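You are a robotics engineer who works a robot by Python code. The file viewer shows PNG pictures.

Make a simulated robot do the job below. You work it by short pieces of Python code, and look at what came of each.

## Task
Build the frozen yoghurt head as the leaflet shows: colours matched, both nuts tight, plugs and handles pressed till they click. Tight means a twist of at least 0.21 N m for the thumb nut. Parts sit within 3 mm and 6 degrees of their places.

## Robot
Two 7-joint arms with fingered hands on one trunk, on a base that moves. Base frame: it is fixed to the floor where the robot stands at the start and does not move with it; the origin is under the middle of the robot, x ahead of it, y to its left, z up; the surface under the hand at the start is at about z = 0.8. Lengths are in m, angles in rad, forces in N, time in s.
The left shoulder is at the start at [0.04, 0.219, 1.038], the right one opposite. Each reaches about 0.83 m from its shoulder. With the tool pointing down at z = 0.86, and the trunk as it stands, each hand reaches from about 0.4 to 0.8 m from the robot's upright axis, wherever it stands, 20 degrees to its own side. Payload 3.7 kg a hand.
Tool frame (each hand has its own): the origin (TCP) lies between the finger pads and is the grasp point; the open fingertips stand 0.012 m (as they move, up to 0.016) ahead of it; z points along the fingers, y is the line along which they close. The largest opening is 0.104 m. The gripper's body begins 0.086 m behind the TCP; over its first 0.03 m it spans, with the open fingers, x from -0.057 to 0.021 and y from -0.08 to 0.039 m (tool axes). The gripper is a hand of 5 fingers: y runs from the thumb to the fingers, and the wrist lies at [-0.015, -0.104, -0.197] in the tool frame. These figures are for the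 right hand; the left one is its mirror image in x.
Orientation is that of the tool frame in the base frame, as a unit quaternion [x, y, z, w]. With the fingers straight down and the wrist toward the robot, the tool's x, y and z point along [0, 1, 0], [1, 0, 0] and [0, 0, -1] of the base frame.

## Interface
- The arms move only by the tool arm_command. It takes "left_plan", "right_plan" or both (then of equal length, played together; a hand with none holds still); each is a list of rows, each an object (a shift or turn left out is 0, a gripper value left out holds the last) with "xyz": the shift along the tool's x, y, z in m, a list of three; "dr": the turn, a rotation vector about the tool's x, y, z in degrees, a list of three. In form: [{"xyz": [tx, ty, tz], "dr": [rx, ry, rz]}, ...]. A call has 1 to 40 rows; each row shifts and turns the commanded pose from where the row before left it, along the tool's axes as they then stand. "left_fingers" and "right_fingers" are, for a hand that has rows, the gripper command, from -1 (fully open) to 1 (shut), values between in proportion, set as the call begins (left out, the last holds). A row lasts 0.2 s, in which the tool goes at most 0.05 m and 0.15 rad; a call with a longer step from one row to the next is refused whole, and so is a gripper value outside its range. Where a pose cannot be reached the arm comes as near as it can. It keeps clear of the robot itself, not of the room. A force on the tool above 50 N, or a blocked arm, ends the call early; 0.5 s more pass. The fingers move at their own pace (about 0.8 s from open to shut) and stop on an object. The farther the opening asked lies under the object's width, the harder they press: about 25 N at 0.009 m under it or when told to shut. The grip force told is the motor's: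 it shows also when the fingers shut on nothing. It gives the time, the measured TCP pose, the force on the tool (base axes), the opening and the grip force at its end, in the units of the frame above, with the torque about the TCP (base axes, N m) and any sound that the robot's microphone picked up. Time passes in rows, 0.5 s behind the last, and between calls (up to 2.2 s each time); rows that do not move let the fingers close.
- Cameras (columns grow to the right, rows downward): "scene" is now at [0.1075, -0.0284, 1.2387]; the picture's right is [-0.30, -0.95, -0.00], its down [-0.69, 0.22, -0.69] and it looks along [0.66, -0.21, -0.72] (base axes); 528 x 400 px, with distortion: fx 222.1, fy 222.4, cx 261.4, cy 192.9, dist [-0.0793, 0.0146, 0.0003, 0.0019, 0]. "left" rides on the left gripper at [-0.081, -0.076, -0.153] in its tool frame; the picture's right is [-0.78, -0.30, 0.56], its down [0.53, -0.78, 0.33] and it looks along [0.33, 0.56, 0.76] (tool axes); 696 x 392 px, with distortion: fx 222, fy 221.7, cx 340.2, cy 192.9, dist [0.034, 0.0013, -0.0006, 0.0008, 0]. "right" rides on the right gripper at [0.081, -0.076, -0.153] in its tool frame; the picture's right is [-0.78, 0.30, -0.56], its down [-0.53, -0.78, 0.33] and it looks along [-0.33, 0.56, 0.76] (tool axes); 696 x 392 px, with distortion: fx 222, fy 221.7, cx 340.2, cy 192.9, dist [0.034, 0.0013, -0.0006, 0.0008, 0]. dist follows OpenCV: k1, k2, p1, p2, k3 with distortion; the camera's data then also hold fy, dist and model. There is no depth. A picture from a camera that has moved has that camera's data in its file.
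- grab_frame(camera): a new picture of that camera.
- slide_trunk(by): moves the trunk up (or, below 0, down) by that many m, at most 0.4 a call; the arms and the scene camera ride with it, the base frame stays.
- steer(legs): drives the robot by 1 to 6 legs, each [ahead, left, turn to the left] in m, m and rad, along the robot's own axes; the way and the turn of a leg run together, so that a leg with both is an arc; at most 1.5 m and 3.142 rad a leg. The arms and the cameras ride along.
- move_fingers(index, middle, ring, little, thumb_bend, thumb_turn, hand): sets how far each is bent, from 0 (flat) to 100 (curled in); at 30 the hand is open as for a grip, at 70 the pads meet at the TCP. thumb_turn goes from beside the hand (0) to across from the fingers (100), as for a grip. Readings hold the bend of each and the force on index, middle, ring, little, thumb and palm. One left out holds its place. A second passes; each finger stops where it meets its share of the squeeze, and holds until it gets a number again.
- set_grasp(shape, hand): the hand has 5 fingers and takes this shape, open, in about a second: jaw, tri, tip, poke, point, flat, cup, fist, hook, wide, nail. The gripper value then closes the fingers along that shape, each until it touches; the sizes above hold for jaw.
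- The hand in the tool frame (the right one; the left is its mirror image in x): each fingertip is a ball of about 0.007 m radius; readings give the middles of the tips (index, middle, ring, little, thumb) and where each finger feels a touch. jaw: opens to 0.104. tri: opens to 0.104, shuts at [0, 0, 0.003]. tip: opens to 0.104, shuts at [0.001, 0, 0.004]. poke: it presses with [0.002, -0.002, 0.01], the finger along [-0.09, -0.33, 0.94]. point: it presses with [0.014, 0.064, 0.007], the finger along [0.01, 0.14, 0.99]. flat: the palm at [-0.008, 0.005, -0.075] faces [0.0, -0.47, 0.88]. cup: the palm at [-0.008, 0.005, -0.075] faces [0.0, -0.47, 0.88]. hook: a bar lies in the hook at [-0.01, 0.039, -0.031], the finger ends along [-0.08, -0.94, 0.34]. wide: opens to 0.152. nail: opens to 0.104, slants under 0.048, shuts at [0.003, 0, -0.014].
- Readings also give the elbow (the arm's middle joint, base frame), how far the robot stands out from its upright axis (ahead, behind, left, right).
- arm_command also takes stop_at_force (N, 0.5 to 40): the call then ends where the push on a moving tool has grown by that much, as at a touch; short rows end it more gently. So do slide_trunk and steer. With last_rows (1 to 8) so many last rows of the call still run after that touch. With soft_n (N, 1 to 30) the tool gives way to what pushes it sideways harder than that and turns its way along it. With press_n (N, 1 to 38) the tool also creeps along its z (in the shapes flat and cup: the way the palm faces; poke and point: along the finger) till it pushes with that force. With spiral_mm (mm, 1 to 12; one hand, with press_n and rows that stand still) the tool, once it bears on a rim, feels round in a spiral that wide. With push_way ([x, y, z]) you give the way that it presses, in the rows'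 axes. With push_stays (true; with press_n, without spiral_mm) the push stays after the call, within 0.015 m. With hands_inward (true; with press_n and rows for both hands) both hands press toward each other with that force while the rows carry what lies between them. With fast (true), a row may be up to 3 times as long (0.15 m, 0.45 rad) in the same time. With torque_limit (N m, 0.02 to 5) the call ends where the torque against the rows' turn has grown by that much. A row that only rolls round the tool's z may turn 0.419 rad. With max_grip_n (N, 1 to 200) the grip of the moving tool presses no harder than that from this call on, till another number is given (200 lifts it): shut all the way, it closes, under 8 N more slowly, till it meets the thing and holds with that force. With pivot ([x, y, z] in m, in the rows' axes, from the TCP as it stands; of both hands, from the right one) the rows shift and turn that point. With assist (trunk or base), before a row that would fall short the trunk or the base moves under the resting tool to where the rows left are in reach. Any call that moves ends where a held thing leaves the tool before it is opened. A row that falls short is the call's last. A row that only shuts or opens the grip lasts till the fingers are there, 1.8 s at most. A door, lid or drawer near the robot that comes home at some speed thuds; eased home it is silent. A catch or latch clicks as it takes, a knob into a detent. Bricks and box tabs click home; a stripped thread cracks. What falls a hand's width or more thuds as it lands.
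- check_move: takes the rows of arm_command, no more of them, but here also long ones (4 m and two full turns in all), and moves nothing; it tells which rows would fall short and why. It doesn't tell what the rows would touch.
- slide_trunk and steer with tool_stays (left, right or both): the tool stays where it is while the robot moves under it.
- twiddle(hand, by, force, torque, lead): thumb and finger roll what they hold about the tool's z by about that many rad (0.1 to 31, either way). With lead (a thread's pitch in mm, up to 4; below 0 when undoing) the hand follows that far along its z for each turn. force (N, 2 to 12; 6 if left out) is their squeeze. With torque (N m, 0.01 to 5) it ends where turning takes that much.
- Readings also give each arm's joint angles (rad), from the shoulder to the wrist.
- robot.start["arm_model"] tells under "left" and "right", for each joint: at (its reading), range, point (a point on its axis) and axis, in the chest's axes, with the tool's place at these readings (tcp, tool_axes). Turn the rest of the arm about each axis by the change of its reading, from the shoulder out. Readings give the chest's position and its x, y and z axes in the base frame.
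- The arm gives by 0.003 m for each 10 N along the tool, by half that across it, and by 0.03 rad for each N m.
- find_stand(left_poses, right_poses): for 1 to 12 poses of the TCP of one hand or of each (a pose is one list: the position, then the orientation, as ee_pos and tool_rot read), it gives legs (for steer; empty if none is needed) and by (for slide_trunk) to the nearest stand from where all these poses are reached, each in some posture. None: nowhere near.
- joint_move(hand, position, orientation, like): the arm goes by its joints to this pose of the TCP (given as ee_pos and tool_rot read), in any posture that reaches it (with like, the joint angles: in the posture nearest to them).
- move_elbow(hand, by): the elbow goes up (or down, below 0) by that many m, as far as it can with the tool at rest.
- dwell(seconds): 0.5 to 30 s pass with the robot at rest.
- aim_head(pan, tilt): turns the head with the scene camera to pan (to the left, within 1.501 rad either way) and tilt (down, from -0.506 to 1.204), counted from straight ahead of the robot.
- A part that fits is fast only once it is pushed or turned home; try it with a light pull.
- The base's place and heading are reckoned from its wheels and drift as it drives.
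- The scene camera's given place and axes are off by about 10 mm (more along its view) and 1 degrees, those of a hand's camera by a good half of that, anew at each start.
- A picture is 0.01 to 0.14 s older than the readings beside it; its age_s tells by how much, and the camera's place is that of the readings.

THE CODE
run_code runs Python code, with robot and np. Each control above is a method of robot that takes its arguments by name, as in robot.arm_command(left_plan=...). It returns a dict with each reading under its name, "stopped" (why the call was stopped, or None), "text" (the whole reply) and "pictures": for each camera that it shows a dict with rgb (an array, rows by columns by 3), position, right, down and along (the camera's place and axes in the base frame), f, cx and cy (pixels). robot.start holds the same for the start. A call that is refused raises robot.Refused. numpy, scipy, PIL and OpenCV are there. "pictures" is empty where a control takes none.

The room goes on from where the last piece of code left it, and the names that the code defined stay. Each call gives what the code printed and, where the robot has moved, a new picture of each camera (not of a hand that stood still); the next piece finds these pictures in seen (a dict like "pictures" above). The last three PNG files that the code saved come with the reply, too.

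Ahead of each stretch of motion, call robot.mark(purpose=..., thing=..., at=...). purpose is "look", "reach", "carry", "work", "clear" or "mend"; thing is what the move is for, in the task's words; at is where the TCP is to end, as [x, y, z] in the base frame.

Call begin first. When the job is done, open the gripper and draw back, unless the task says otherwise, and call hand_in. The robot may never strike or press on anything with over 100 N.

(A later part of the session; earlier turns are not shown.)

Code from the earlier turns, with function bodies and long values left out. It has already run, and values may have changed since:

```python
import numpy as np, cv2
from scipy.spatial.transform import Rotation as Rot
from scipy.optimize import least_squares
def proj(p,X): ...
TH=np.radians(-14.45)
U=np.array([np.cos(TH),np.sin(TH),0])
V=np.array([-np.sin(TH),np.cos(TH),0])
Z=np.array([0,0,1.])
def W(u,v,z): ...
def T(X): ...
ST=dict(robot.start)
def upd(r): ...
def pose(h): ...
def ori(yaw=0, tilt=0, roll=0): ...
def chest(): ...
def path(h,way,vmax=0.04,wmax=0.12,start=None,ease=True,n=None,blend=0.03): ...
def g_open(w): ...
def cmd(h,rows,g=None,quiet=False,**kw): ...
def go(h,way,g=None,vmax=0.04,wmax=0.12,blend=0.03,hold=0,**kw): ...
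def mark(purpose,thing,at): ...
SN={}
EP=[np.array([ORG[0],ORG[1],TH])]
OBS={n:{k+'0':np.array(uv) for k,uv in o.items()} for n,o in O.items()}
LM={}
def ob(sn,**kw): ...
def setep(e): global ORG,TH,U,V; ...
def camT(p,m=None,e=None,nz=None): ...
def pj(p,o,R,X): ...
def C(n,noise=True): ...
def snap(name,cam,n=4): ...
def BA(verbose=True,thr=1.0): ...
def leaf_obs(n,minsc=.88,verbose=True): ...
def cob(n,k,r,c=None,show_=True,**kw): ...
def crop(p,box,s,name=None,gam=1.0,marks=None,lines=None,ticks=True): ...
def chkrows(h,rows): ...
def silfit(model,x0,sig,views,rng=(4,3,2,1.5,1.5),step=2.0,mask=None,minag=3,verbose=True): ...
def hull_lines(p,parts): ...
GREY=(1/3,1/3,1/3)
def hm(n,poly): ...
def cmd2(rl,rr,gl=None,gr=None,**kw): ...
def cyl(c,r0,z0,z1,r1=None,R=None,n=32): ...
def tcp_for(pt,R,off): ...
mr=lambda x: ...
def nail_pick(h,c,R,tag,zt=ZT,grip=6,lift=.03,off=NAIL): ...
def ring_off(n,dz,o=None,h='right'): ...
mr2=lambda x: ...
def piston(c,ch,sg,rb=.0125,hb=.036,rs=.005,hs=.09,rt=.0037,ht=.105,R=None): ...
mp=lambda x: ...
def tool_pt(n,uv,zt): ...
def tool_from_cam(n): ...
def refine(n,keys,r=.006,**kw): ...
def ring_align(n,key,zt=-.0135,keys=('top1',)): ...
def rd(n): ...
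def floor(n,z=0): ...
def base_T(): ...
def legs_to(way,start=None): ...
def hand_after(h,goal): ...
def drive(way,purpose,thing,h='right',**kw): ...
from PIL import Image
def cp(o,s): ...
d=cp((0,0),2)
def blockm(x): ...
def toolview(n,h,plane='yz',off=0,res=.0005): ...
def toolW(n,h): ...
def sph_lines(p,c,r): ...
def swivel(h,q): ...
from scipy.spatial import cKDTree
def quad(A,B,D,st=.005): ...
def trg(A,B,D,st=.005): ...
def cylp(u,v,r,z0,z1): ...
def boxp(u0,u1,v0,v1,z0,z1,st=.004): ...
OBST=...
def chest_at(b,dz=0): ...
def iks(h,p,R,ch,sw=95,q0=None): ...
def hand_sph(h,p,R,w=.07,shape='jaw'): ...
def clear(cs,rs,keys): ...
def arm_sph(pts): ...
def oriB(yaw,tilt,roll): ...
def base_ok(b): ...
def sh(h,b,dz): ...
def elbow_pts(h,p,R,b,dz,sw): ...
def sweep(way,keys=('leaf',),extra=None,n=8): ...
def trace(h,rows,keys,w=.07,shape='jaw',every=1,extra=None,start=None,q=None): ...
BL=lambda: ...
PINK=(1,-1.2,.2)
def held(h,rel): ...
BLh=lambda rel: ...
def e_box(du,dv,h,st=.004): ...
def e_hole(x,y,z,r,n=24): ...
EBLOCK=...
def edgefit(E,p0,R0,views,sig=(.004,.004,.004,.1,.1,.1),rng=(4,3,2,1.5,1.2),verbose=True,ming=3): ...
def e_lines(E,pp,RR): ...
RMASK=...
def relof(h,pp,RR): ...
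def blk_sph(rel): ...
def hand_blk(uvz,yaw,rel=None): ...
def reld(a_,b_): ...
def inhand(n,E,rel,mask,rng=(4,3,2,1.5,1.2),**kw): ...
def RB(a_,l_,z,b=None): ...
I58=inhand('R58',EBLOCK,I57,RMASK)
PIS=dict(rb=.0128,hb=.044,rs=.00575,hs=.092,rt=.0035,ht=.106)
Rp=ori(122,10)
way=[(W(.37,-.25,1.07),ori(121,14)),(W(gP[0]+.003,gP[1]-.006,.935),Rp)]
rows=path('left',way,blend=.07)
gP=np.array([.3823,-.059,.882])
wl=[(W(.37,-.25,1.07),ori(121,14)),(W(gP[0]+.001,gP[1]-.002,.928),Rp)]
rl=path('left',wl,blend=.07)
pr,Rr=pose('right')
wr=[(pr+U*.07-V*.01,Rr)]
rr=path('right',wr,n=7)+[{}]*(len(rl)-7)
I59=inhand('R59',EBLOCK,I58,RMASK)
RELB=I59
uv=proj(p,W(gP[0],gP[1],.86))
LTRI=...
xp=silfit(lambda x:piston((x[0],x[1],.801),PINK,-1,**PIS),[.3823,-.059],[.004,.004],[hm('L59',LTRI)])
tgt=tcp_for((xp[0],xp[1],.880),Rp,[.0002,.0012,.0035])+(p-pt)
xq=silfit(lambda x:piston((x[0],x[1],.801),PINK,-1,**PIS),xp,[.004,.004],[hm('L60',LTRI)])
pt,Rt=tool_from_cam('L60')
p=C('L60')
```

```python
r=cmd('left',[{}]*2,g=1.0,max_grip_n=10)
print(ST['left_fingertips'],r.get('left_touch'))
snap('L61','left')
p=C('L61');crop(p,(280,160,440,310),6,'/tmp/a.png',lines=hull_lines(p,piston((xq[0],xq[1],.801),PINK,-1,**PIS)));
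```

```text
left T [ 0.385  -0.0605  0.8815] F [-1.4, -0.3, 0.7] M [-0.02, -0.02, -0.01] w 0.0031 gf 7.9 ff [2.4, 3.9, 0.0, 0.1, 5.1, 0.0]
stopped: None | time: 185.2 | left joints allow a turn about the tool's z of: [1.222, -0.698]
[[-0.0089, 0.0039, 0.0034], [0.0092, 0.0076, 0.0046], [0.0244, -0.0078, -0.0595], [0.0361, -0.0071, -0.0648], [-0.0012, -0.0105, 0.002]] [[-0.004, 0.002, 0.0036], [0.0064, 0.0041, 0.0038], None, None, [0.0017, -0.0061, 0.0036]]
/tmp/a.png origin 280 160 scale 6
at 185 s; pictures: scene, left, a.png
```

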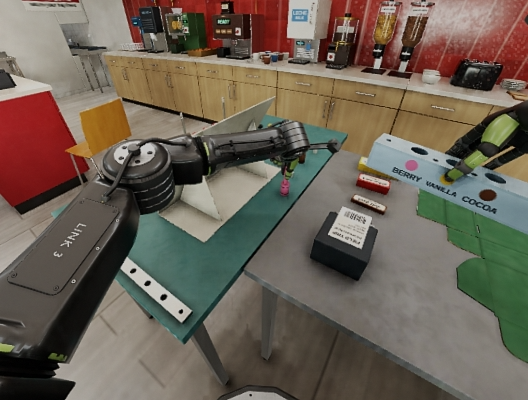

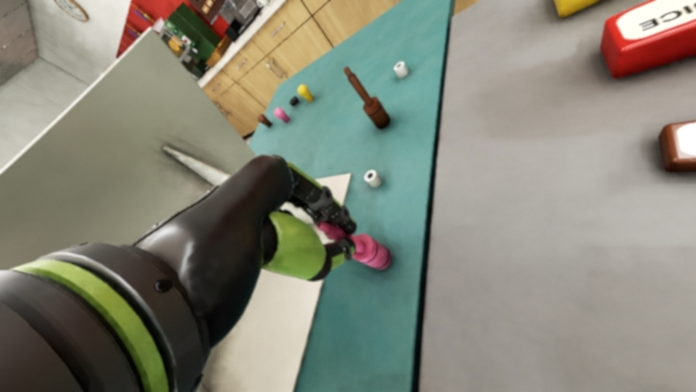

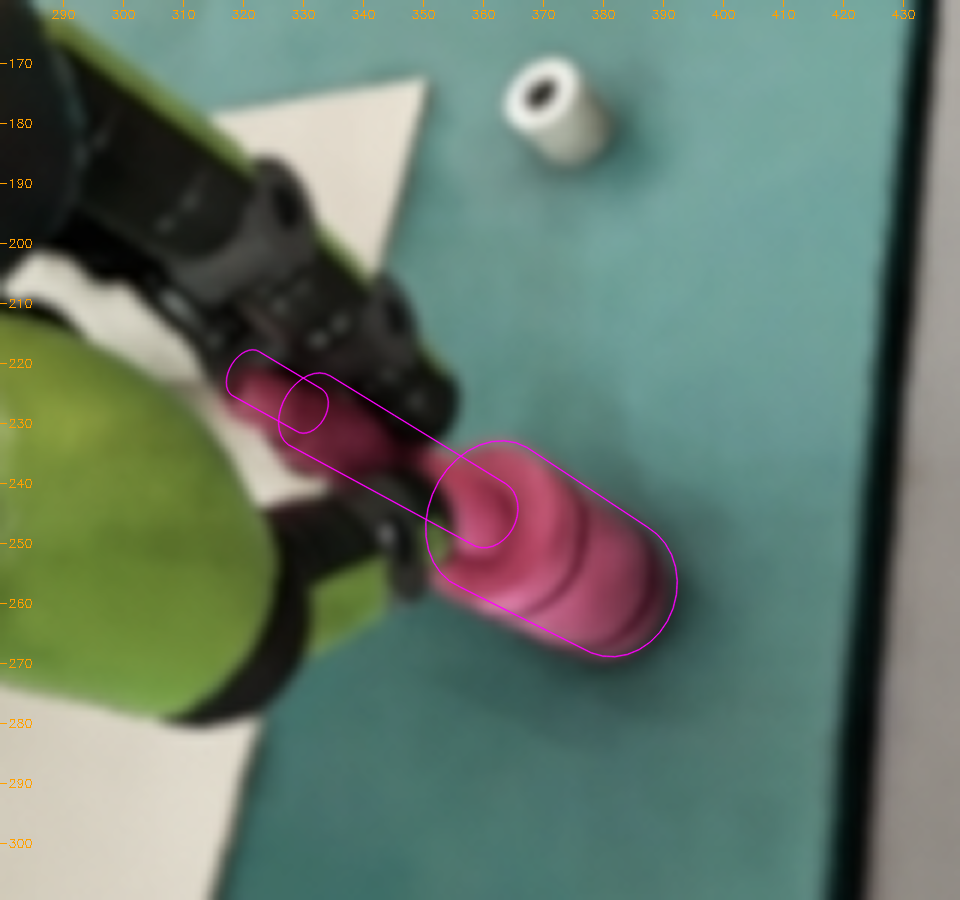

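```python
pt,Rt=tool_from_cam('L61')
RELP=(Rt.inv().apply(W(xq[0],xq[1],.801)-pt),Rt.inv()*Rot.from_euler('z',TH+np.radians(122)))
def pis_sph(rel): return lambda p,R:(np.array([T(p+R.apply(rel[0]+rel[1].apply([0,0,z]))) for z in(.005,.02,.04,.06)]),np.array([.014]*4))
hd=np.degrees(base_T()[2]);pl,Rl=pose('left')
wl=[(pl+Z*.05,Rl),(W(.385,-.27,1.03),ori(121,10)),(W(*RB(.37,.16,1.05)),ori(hd-12,10))]
rl=path('left',wl,blend=.06);OBST['held']=cKDTree(blk_sph(RELB)(*pose('right'))[0])
trace('left',rl,['leaf','held'],w=.012,shape='tri',every=2,extra=pis_sph(RELP));print(chkrows('left',rl).split('\n')[0])
WAYB=[(.50,-.86,95),(-.30,-.87,48),(-.55,-.60,25),(-.55,-.116,14.5)]
cs,rs=hand_sph('left',*wl[-1],.012,'tri');ce,re=pis_sph(RELP)(*wl[-1]);q,e,pts=iks('left',*wl[-1],chest());ca,ra=arm_sph(pts);cb,rb_=blk_sph(RELB)(*pose('right'))
import io,contextlib
buf=io.StringIO()
with contextlib.redirect_stdout(buf): sweep(WAYB,keys=('leaf','studs'),extra=(np.r_[cs,ce,ca,cb],np.r_[rs,re,ra,rb_]),n=5)
print('\n'.join(l.split('[{')[0]+l.split('}, ')[-1] for l in buf.getvalue().split('\n') if l))
```

```text
0 [ 0.385 -0.061  0.9  ] [ 1.74 -0.03 -1.75  0.97  1.06 -1.14  1.22] e 0.000 {'leaf': (0.05, 33), 'held': (0.068, 10)}
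2 [ 0.385 -0.095  0.947] [ 1.84  0.08 -1.71  1.18  1.09 -1.24  1.26] e 0.000 {'leaf': (0.064, 30), 'held': (0.067, 10)}
4 [ 0.385 -0.166  0.981] [ 1.93  0.27 -1.67  1.54  1.12 -1.37  1.37] e 0.000 {'leaf': (0.054, 7), 'held': (0.072, 10)}
6 [ 0.385 -0.234  1.012] [ 2.03  0.42 -1.63  1.8   1.2  -1.47  1.43] e 0.000 {'leaf': (0.057, 7), 'held': (0.122, 10)}
8 [ 0.376 -0.303  1.033] [ 2.14  0.6  -1.61  2.03  1.31 -1.49  1.43] e 0.000 {'leaf': (0.05, 22), 'held': (0.194, 10)}
10 [ 0.359 -0.374  1.043] [ 2.34  0.84 -1.7   2.24  1.45 -1.37  1.33] e 0.000 {'leaf': (0.042, 22), 'held': (0.277, 10)}
12 [ 0.346 -0.428  1.05 ] [ 2.66  1.01 -1.94  2.35  1.62 -1.23  1.17] e 0.000 {'leaf': (0.07, 21), 'held': (0.324, 17)}
every row is in reach
[ 0.64 -0.71] 115 True {'leaf': (0.079, 19), 'studs': (0.433, 7)}]
[ 0.61 -0.75] 110 True {'leaf': (0.088, 20), 'studs': (0.439, 7)}]
[ 0.58 -0.79] 105 True {'leaf': (0.097, 7), 'studs': (0.444, 7)}]
[ 0.54 -0.83] 100 True {'leaf': (0.106, 7), 'studs': (0.449, 7)}]
[ 0.5  -0.86] 95 True {'leaf': (0.115, 7), 'studs': (0.453, 7)}]
[ 0.35 -0.91] 86 True {'leaf': (0.147, 20), 'studs': (0.427, 7)}]
[ 0.18 -0.94] 76 True {'leaf': (0.192, 23), 'studs': (0.404, 7)}]
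[ 0.02 -0.95] 67 True {'leaf': (0.236, 23), 'studs': (0.387, 7)}]
[-0.14 -0.92] 57 True {'leaf': (0.264, 81), 'studs': (0.375, 7)}]
[-0.3  -0.87] 48 True {'leaf': (0.291, 81), 'studs': (0.369, 7)}]
[-0.36 -0.82] 43 True {'leaf': (0.294, 81), 'studs': (0.353, 7)}]
[-0.41 -0.77] 39 True {'leaf': (0.299, 81), 'studs': (0.337, 7)}]
[-0.46 -0.72] 34 True {'leaf': (0.304, 81), 'studs': (0.323, 7)}]
[-0.51 -0.66] 30 True {'leaf': (0.311, 81), 'studs': (0.31, 7)}]
[-0.55 -0.6 ] 25 True {'leaf': (0.318, 81), 'studs': (0.298, 7)}]
[-0.56 -0.5 ] 23 True {'leaf': (0.273, 81), 'studs': (0.26, 19)}]
[-0.56 -0.41] 21 True {'leaf': (0.242, 81), 'studs': (0.235, 16)}]
[-0.56 -0.31] 19 True {'leaf': (0.23, 81), 'studs': (0.232, 16)}]
[-0.56 -0.21] 17 True {'leaf': (0.229, 81), 'studs': (0.162, 59)}]
[-0.55 -0.12] 15 True {'leaf': (0.225, 81), 'studs': (0.093, 59)}]
at 185 s; pictures: scene
```

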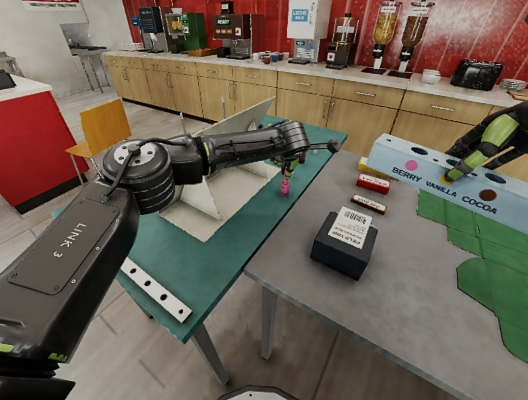

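```python
mark('carry','pink piston',wl[-1][0])
r=cmd('left',rl)
print(ST['left_fingertips'],r.get('left_touch'))
snap('L62','left');snap('S62','scene');snap('R62','right')
I62=inhand('R62',EBLOCK,I59,RMASK);reld(I59,I62);RELB=I62
def pis_parts(pp,RR,ch=PINK,sg=-1): return piston(T(pp),ch,sg,R=Rot.from_euler('z',-TH)*RR,**PIS)
pt,Rt=tool_from_cam('L62');pp,RR=pt+Rt.apply(RELP[0]),Rt*RELP[1]
p=C('S62');uv=proj(p,pp+Z*.05)
Image.fromarray(np.hstack([crop(C('L62'),(280,170,430,300),6,None,lines=hull_lines(C('L62'),pis_parts(pp,RR))),crop(p,(uv[0]-50,uv[1]-65,uv[0]+50,uv[1]+65),6,None,lines=hull_lines(p,pis_parts(pp,RR)))[:780]])).save('/tmp/a.png')
```

```text
left T [ 0.3446 -0.4293  1.0496] F [-0.5, -0.1, -0.6] M [0.01, 0.02, 0.0] w 0.0025 gf 6.7 ff [3.4, 7.1, 0.0, 0.0, 7.8, 0.1]
stopped: None | time: 188.3 | left joints allow a turn about the tool's z of: [3.84, -2.443]
[[-0.0087, 0.0025, 0.0044], [0.0104, 0.0075, 0.0042], [0.0245, -0.0048, -0.0666], [0.0368, -0.0046, -0.0697], [-0.0013, -0.0116, 0.0018]] [[-0.0038, 0.0018, 0.0043], [0.0067, 0.0041, 0.0026], None, None, [-0.0002, -0.005, 0.0036]]
pos [ 0.7246 -0.1685  1.0415] rot(u,v,z) deg [ 0.39  2.2  81.92] sd [0.12 0.38 0.38] [0.38 0.16 0.05] pts 174 inl 171
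shift mm (block axes) [-0.5  0.2 -0.7] turn deg [ 0.63  0.63 -0.06]
at 188 s; pictures: scene, left, a.png
```

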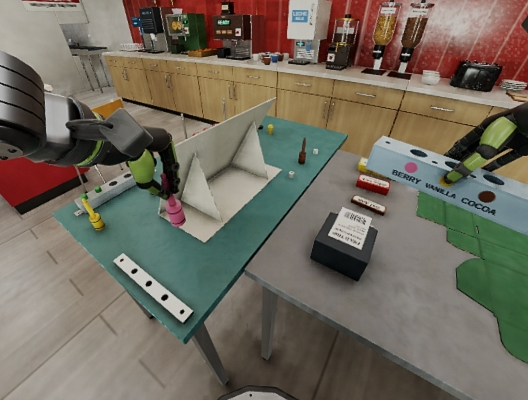

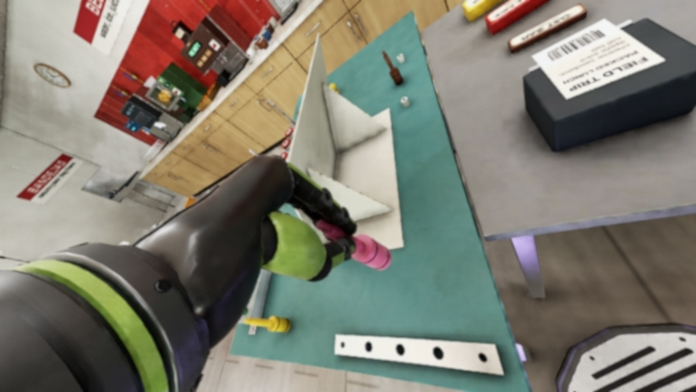

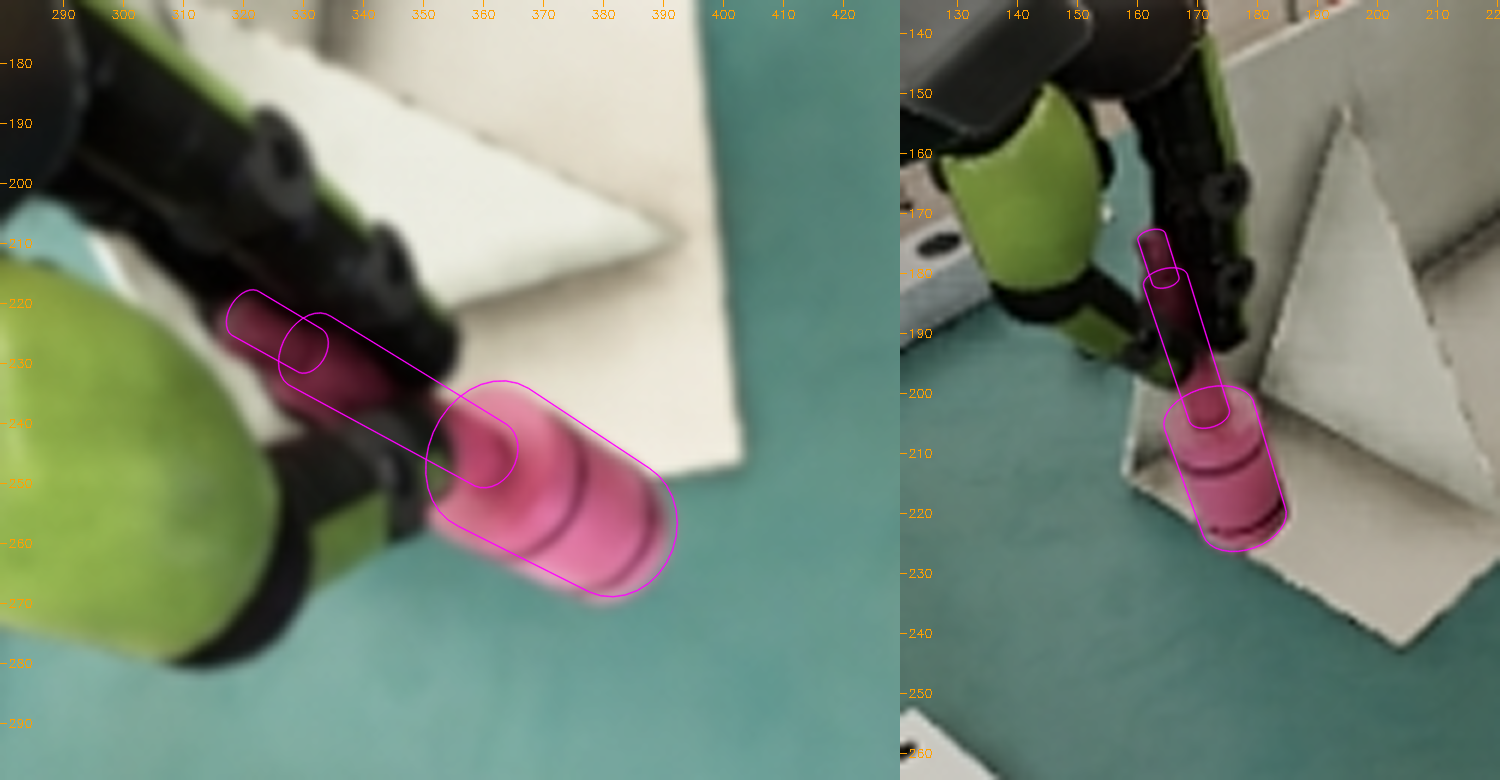

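```python
WAYB=[(.50,-.85,95),(.10,-.86,70),(-.32,-.85,46),(-.55,-.60,25),(-.55,-.116,14.5)]
r=drive(WAYB,'carry','head block',h='right')
snap('R63','right');snap('S63','scene');snap('L63','left')
I63=inhand('R63',EBLOCK,I62,RMASK);reld(I62,I63);RELB=I63
print([np.round(I63[1].inv().apply(np.array(t)-I63[0]),4) for t in ST['right_fingertips']],ST['left_fingertips'])
ks=['leafBR','leafTL','leafBL','nutR','nutL','ytop','btop','studRt','studLt','top1','top2','top3','baseFL','baseFR','rackBL','rackFL']
mk=[W(*LM[k]) for k in ks]
for n in['S63','L63','R63']: crop(C(n),(0,0,700,400),2,f'/tmp/v_{n}.png',marks=mk)
```

```text
[[-0.124  0.22  -0.439]
 [-0.063  0.398 -0.436]
 [-0.216  0.364 -0.419]
 [-0.042  0.339 -0.367]
 [ 0.164  0.456 -0.183]]
left T [-0.2114  0.13    1.0492] F [0.9, 0.3, 0.7] M [-0.04, 0.03, -0.01] w 0.0027 gf 7.2 ff [4.0, 7.8, 0.0, 0.0, 5.8, 0.0]
right T [-0.0535 -0.3042  1.0787] F [-0.5, 0.3, -6.4] M [0.01, -0.01, 0.01] w 0.0446 gf 25.1 ff [11.9, 6.0, 3.6, 1.0, 22.2, 0.1]
stopped: None | time: 199.3
base [-0.5289 -0.1244] 15.03158604031906 [0.464, 0.407, 0.548, 0.586]
pos [-0.0571 -0.3047  1.0416] rot(u,v,z) deg [  2.08   1.28 -22.85] sd [0.35 0.16 0.37] [0.2  0.34 0.04] pts 181 inl 178
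shift mm (block axes) [0.1 0.1 0.1] turn deg [ 0.28  0.38 -0.02]
[array([0.0314, 0.0127, 0.032 ]), array([ 0.0331, -0.0025,  0.026 ]), array([ 0.0325, -0.0208,  0.0236]), array([ 0.0338, -0.0387,  0.0288]), array([-0.0325, -0.0007,  0.041 ])] [[-0.0087, 0.0025, 0.0044], [0.0083, 0.0086, 0.0037], [0.0245, -0.0048, -0.0666], [0.0368, -0.0046, -0.0697], [-0.0006, -0.0119, 0.0028]]
/tmp/v_S63.png origin 0 0 scale 2
/tmp/v_L63.png origin 0 0 scale 2
/tmp/v_R63.png origin 0 0 scale 2
at 199 s; pictures: scene, right, left, v_S63.png, v_L63.png, v_R63.png
```

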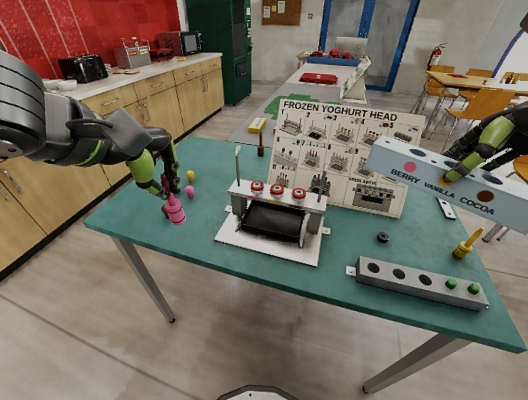

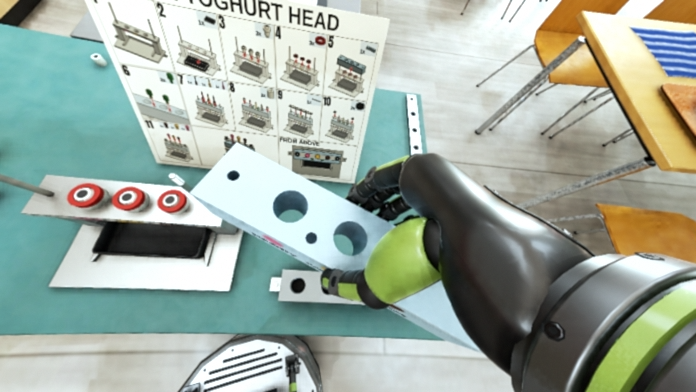

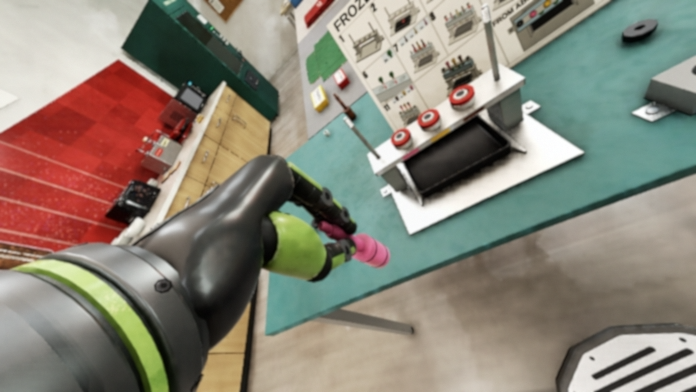

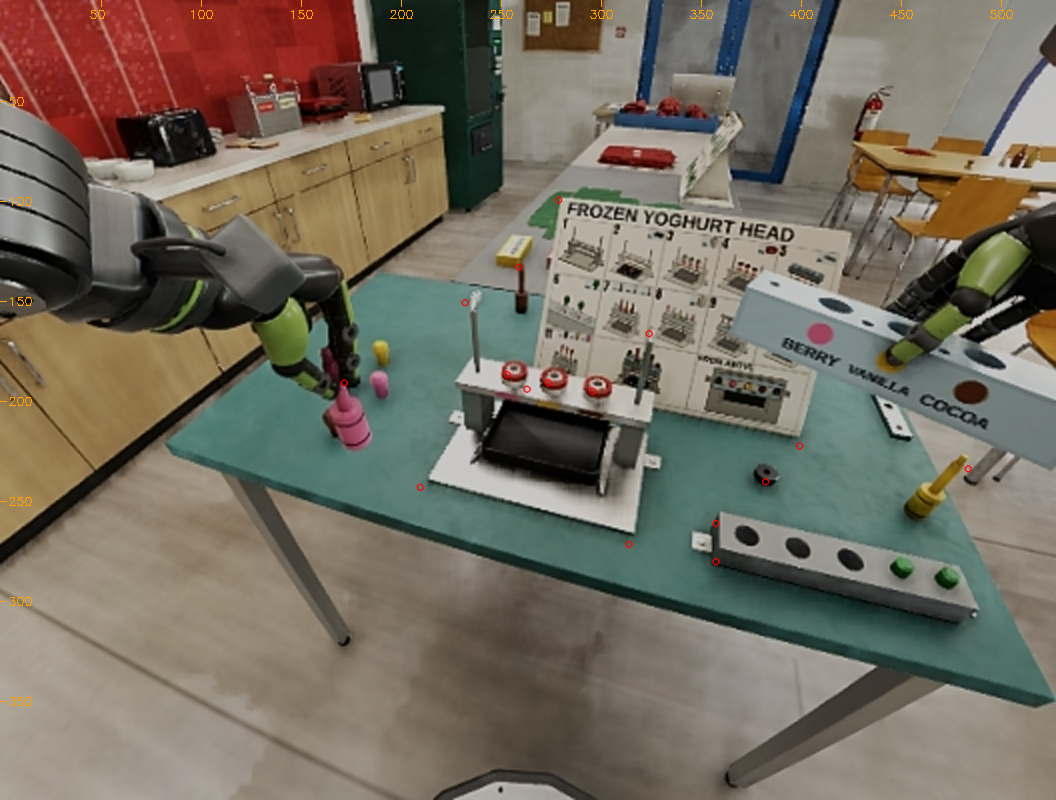

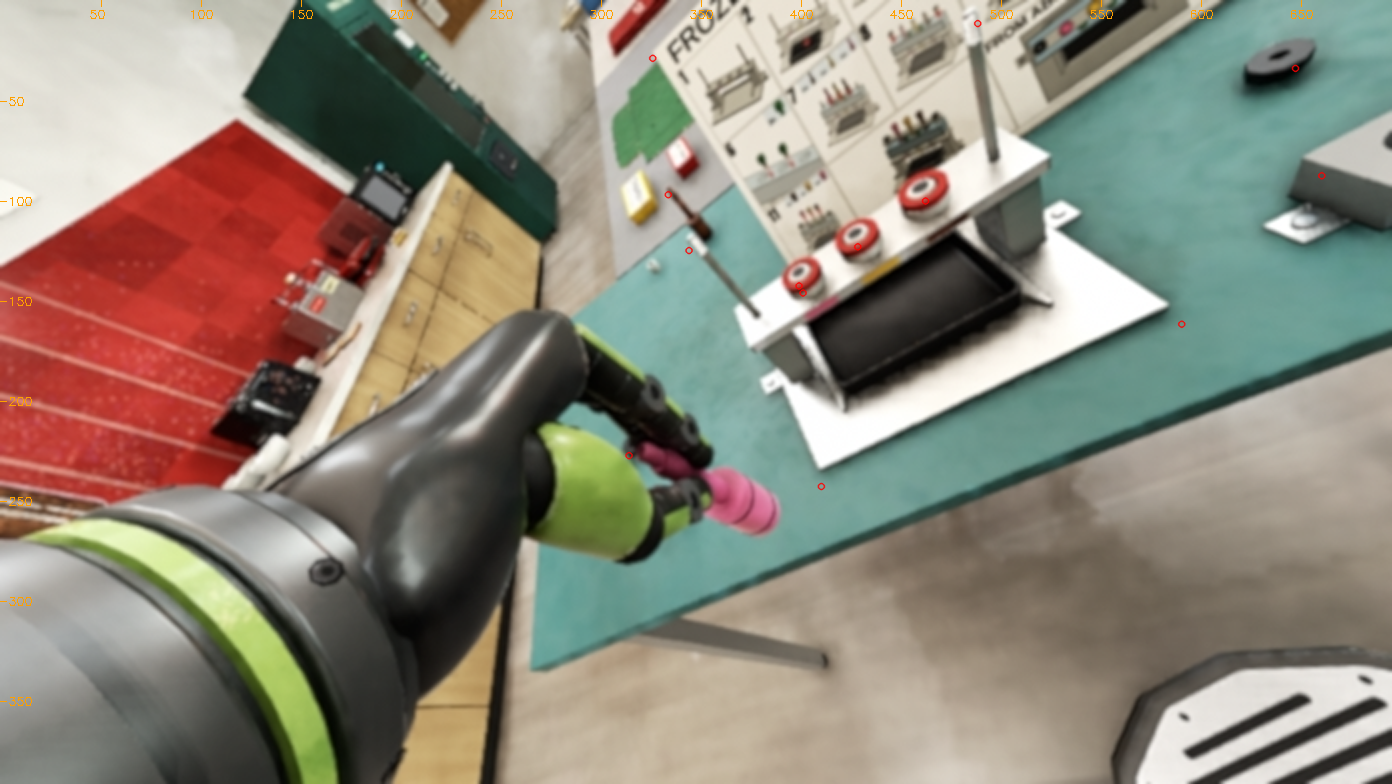

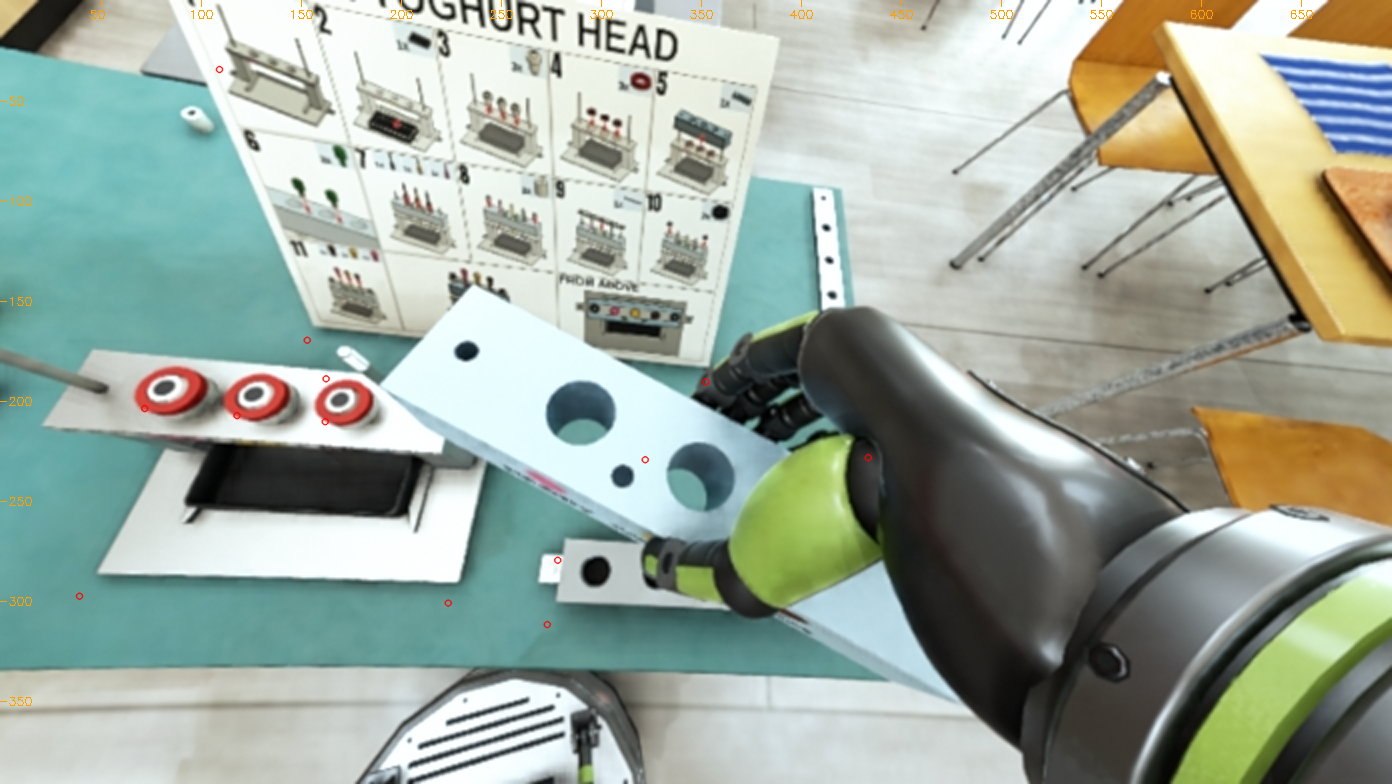

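```python
ob('S63',baseFL=d(429,476),baseFR=d(635,532),rackBL=d(720,512),leafBR=d(802,436),leafTL=d(563,197),ytop=d(965,457),nutR=d(766,470),top1=d(515,369),top2=d(554,377),top3=d(598,383))
ob('L63',baseFL=d(820,468),baseFR=d(1169,305),nutR=d(1281,55),top1=d(802,274),top2=d(857,236),top3=d(923,186))
ob('R63',baseFL=d(98,573),baseFR=d(460,582),rackBL=d(565,538),rackFL=d(557,602),top1=d(165,388),top2=d(252,395),top3=d(341,400),leafBL=d(313,326),leafBR=d(710,366))
# first a plain fit of the new stand
def fit_ep(ns):
    L=[(n,k) for n in ns for k in OBS if n in OBS[k] and k in LM]
    def f(e): return np.concatenate([pj(SN[n],*camT(SN[n],e=e),LM[k][None])[0]-OBS[k][n] for n,k in L])
    s=least_squares(f,EP[-1],loss='soft_l1',x_scale=.01);EP[-1]=s.x;setep(s.x);print('epoch',s.x,'rms',np.sqrt(np.mean(s.fun**2)),[(n,k,np.round(r_,1)) for (n,k),r_ in zip(L,s.fun.reshape(-1,2)) if np.abs(r_).max()>1.5])
fit_ep(['S63','L63','R63'])
for n in['S63','L63','R63']:
    leaf_obs(n)
    for k in('top1','top2','top3'): cob(n,k,.006,sign=1,band=.003)
BA()
b_=base_T();print(b_,np.degrees(b_[2]))
for k in['studLt','studRt','studLb','studRb','top1','top2','top3']: print(k,np.round(LM[k],4))
```

```text
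epoch [ 0.4614 -0.0606 -0.2713] rms 0.7968831864469256 [('S63', 'baseFL', array([0.1, 1.6])), ('L63', 'top1', array([-2.1, -1. ])), ('L63', 'top2', array([-1. , -1.5])), ('R63', 'leafBL', array([2.1, 0.6]))]
S63 leaflet patches 17
S63 top1 c [-0.0055  0.0581  0.9174] r 0.0047 inl 72 d [-0.5  1. ]
S63 top2 c [-0.0042  0.0036  0.9176] r 0.0049 inl 72 d [0.5 1.5]
S63 top3 c [-0.0034 -0.0529  0.9179] r 0.0052 inl 72 d [0.4 1.3]
L63 leaflet patches 9
L63 top1 c [-0.0048  0.0568  0.9174] r 0.0045 inl 72 d [ 0.1 -0.3]
L63 top2 c [-0.0042  0.0023  0.9176] r 0.0049 inl 72 d [0.5 0.3]
L63 top3 c [-0.003  -0.0537  0.9179] r 0.0051 inl 72 d [0.8 0.4]
R63 leaflet patches 22
R63 top1 c [-0.0047  0.0577  0.9174] r 0.0058 inl 72 d [0.3 0.6]
R63 top2 c [-0.0038  0.003   0.9176] r 0.0057 inl 72 d [0.8 1. ]
R63 top3 c [-0.0025 -0.0532  0.9179] r 0.0058 inl 72 d [1.3 0.9]
rms 0.5051344622118847 it 4
scene [  4.9   4.8 -22.3   4.    2.8 -10.1] +- [0.7 0.7 0.7 1.  0.9 0.8]
left [ -0.3  -1.  -10.7   2.5   1.2  -0.1] +- [0.4 0.4 0.6 0.8 0.7 0.7]
right [-4.6 -2.4 -3.2  1.   0.1 -4. ] +- [0.4 0.4 0.6 0.8 0.7 0.7]
EP [ 0.4621 -0.0595 -0.2711] +- [0.0006 0.0006 0.0011]
  res baseFL L14 [-0.6 -1.4]
  res baseFL S63 [-0.3  1.3]
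  res leafBR S63 [-1.1  0.4]
  res leafBL R63 [1.2 0.1]
  tip L1 [-0.3  1.2]
  tip R14 [-1.5 -0.3]
  tip R14 [-1.1 -0.5]
  tip L14 [1.2 0.6]
[-0.546  -0.1179  0.2571] 14.728922905234677
studLt [-0.0043  0.1093  1.0117]
studRt [-0.0033 -0.1065  1.0117]
studLb [-0.0042  0.109   0.8978]
studRb [-0.0034 -0.1067  0.8979]
top1 [-0.0048  0.0569  0.9172]
top2 [-0.0045  0.0019  0.9175]
top3 [-0.0035 -0.0543  0.9177]
at 199 s; pictures: none, as the robot has not moved
```

```python
SC=np.array([-.0038,.0014]);SY=.27
def stud_parts(k,r=.004): c_=LM[k+'t'];return [(cyl((c_[0],c_[1],0),r,.899,c_[2]),GREY,0)]
ims=[]
for n in['R63','R42','R47','R35','R23','R30']:
    p=C(n)
    for k in('studL','studR'):
        X=W(*LM[k+'t'])-Z*.012;dd=X-p['position']
        uv=proj(p,X)
        if dd@p['along']>0 and 25<uv[0]<670 and 25<uv[1]<367 and np.linalg.norm(dd)<.27: 
            print(n,k,np.round(np.linalg.norm(dd),3));ims.append(crop(p,(int(uv[0])-25,int(uv[1])-25,int(uv[0])+25,int(uv[1])+25),7,None,ticks=False))
while len(ims)%4: ims.append(ims[0]*0)
Image.fromarray(np.vstack([np.hstack(ims[i:i+4]) for i in range(0,len(ims),4)])).save('/tmp/a.png')
way=[hand_blk((-.012,-.03,1.042),SY-2),hand_blk((SC[0],SC[1],1.034),SY),hand_blk((SC[0],SC[1],1.021),SY)]
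rows=path('right',way,vmax=.03,wmax=.09,blend=.03);trace('right',rows,['leaf','studs'],w=.056,extra=blk_sph(RELB),every=2)
rows2=path('right',[hand_blk((SC[0],SC[1],.899),SY)],start=way[-1]);trace('right',rows2,['leaf','studs'],w=.056,start=way[-1]);print(chkrows('right',rows+rows2).split('\n')[0])
```

```text
R42 studL 0.107
R42 studR 0.221
R47 studL 0.115
R35 studR 0.2
R23 studL 0.118
R23 studR 0.225
R30 studR 0.204
0 [-0.068 -0.286  1.079] [ 1.98  1.22 -1.23  1.98 -1.52  1.71 -1.68] e 0.000 {'leaf': (0.217, 81), 'studs': (0.075, 59)}
2 [-0.055 -0.228  1.079] [ 1.84  1.04 -1.09  1.92 -1.6   1.74 -1.65] e 0.000 {'leaf': (0.213, 81), 'studs': (0.034, 81)}
4 [-0.042 -0.17   1.079] [ 1.78  0.85 -1.05  1.84 -1.68  1.75 -1.66] e 0.000 {'leaf': (0.209, 81), 'studs': (0.031, 77)}
6 [-0.029 -0.112  1.08 ] [ 1.75  0.67 -1.04  1.71 -1.75  1.74 -1.7 ] e 0.000 {'leaf': (0.205, 81), 'studs': (0.031, 71)}
8 [-0.016 -0.054  1.08 ] [ 1.75  0.5  -1.05  1.55 -1.81  1.71 -1.78] e 0.000 {'leaf': (0.196, 26), 'studs': (0.031, 67)}
10 [-0.002  0.002  1.07 ] [ 1.73  0.34 -1.06  1.38 -1.87  1.65 -1.87] e 0.000 {'leaf': (0.176, 26), 'studs': (0.032, 63)}
11 [-0.001  0.004  1.059] [ 1.71  0.35 -1.07  1.4  -1.89  1.63 -1.86] e 0.000 {'leaf': (0.17, 26), 'studs': (0.027, 41)}
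0 [-0.001  0.004  1.044] [ 1.68  0.36 -1.07  1.44 -1.9   1.62 -1.85] e 0.000 {'leaf': (0.163, 26), 'studs': (0.073, 24)}
1 [-0.001  0.004  1.014] [ 1.61  0.38 -1.08  1.5  -1.94  1.58 -1.82] e 0.000 {'leaf': (0.148, 26), 'studs': (0.063, 5)}
2 [-0.001  0.004  0.983] [ 1.55  0.4  -1.1   1.54 -1.98  1.55 -1.81] e 0.000 {'leaf': (0.132, 26), 'studs': (0.042, 5)}
3 [-0.001  0.004  0.953] [ 1.48  0.42 -1.11  1.58 -2.03  1.51 -1.79] e 0.000 {'leaf': (0.117, 26), 'studs': (0.029, 4)}
4 [-0.001  0.004  0.937] [ 1.45  0.43 -1.12  1.6  -2.05  1.49 -1.78] e 0.000 {'leaf': (0.109, 26), 'studs': (0.023, 4)}
every row is in reach
at 199 s; pictures: scene, a.png
```

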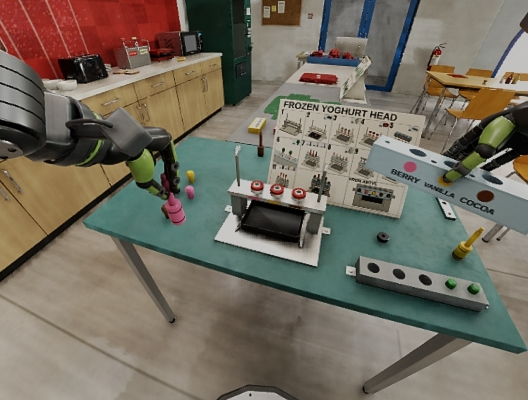

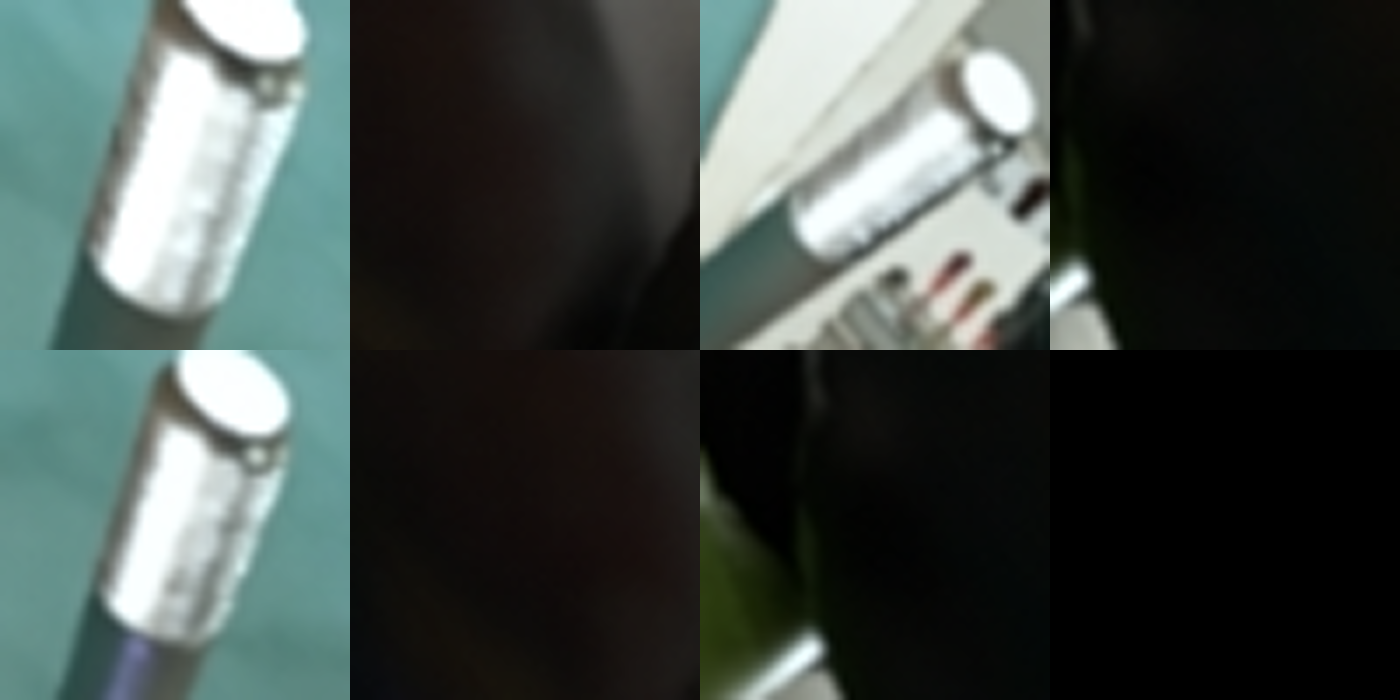

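```python
mark('carry','head block',hand_blk((SC[0],SC[1],.899),SY)[0])
r=cmd('right',rows)
snap('R64','right');snap('S64','scene');snap('L64','left')
for n in['R64','S64','L64']: refine(n,[])
I64=inhand('R64',EBLOCK,I63,RMASK);reld(I63,I64);RELB=I64
pt,Rt=tool_from_cam('R64');pp,RR=pt+Rt.apply(I64[0]),Rt*I64[1]
def holes(pp,RR):
    for k,y in(('studLt',.108),('studRt',-.108)): print(k,'hole - stud mm',np.round((T(pp+RR.apply([0,y,0]))-LM[k])*1000,1))
holes(pp,RR)
SL=lambda p:hull_lines(p,stud_parts('studL')+stud_parts('studR'))
crop(C('S64'),(215,100,365,215),8,'/tmp/a.png',lines=e_lines(EBLOCK,pp,RR)+SL(C('S64')));crop(C('L64'),(290,0,540,180),5,'/tmp/b.png',lines=e_lines(EBLOCK,pp,RR)+SL(C('L64')));crop(C('R64'),(100,0,600,392),2,'/tmp/c.png',lines=e_lines(EBLOCK,pp,RR)+SL(C('R64')));
```

```text
right T [-0.0018  0.0033  1.0601] F [0.4, -0.1, -6.9] M [0.01, -0.04, 0.0] w 0.0445 gf 25.1 ff [12.6, 5.9, 3.4, 0.6, 22.3, 0.0]
stopped: None | time: 202.7 | right joints allow a turn about the tool's z of: [1.222, -0.873]
R64 refined on 14 [ 0.7  0.  -0.5  1.  -0.   0.4]
S64 refined on 12 [ 0.2 -0.1 -0.1 -0.3  0.  -0.2]
L64 refined on 3 [ 0.  -0.3  0.1 -0.5 -0.2 -0.3]
pos [-0.0049  0.0004  1.0209] rot(u,v,z) deg [-0.12  0.94 -0.28] sd [0.34 0.11 0.36] [0.15 0.32 0.05] pts 182 inl 175
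shift mm (block axes) [-0.1  0.3 -0.1] turn deg [-0.03  0.9  -0.31]
studLt hole - stud mm [-0.1 -0.9  9. ]
studRt hole - stud mm [-2.  -1.   9.4]
/tmp/a.png origin 215 100 scale 8
/tmp/b.png origin 290 0 scale 5
/tmp/c.png origin 100 0 scale 2
at 203 s; pictures: scene, right, a.png, b.png, c.png
```

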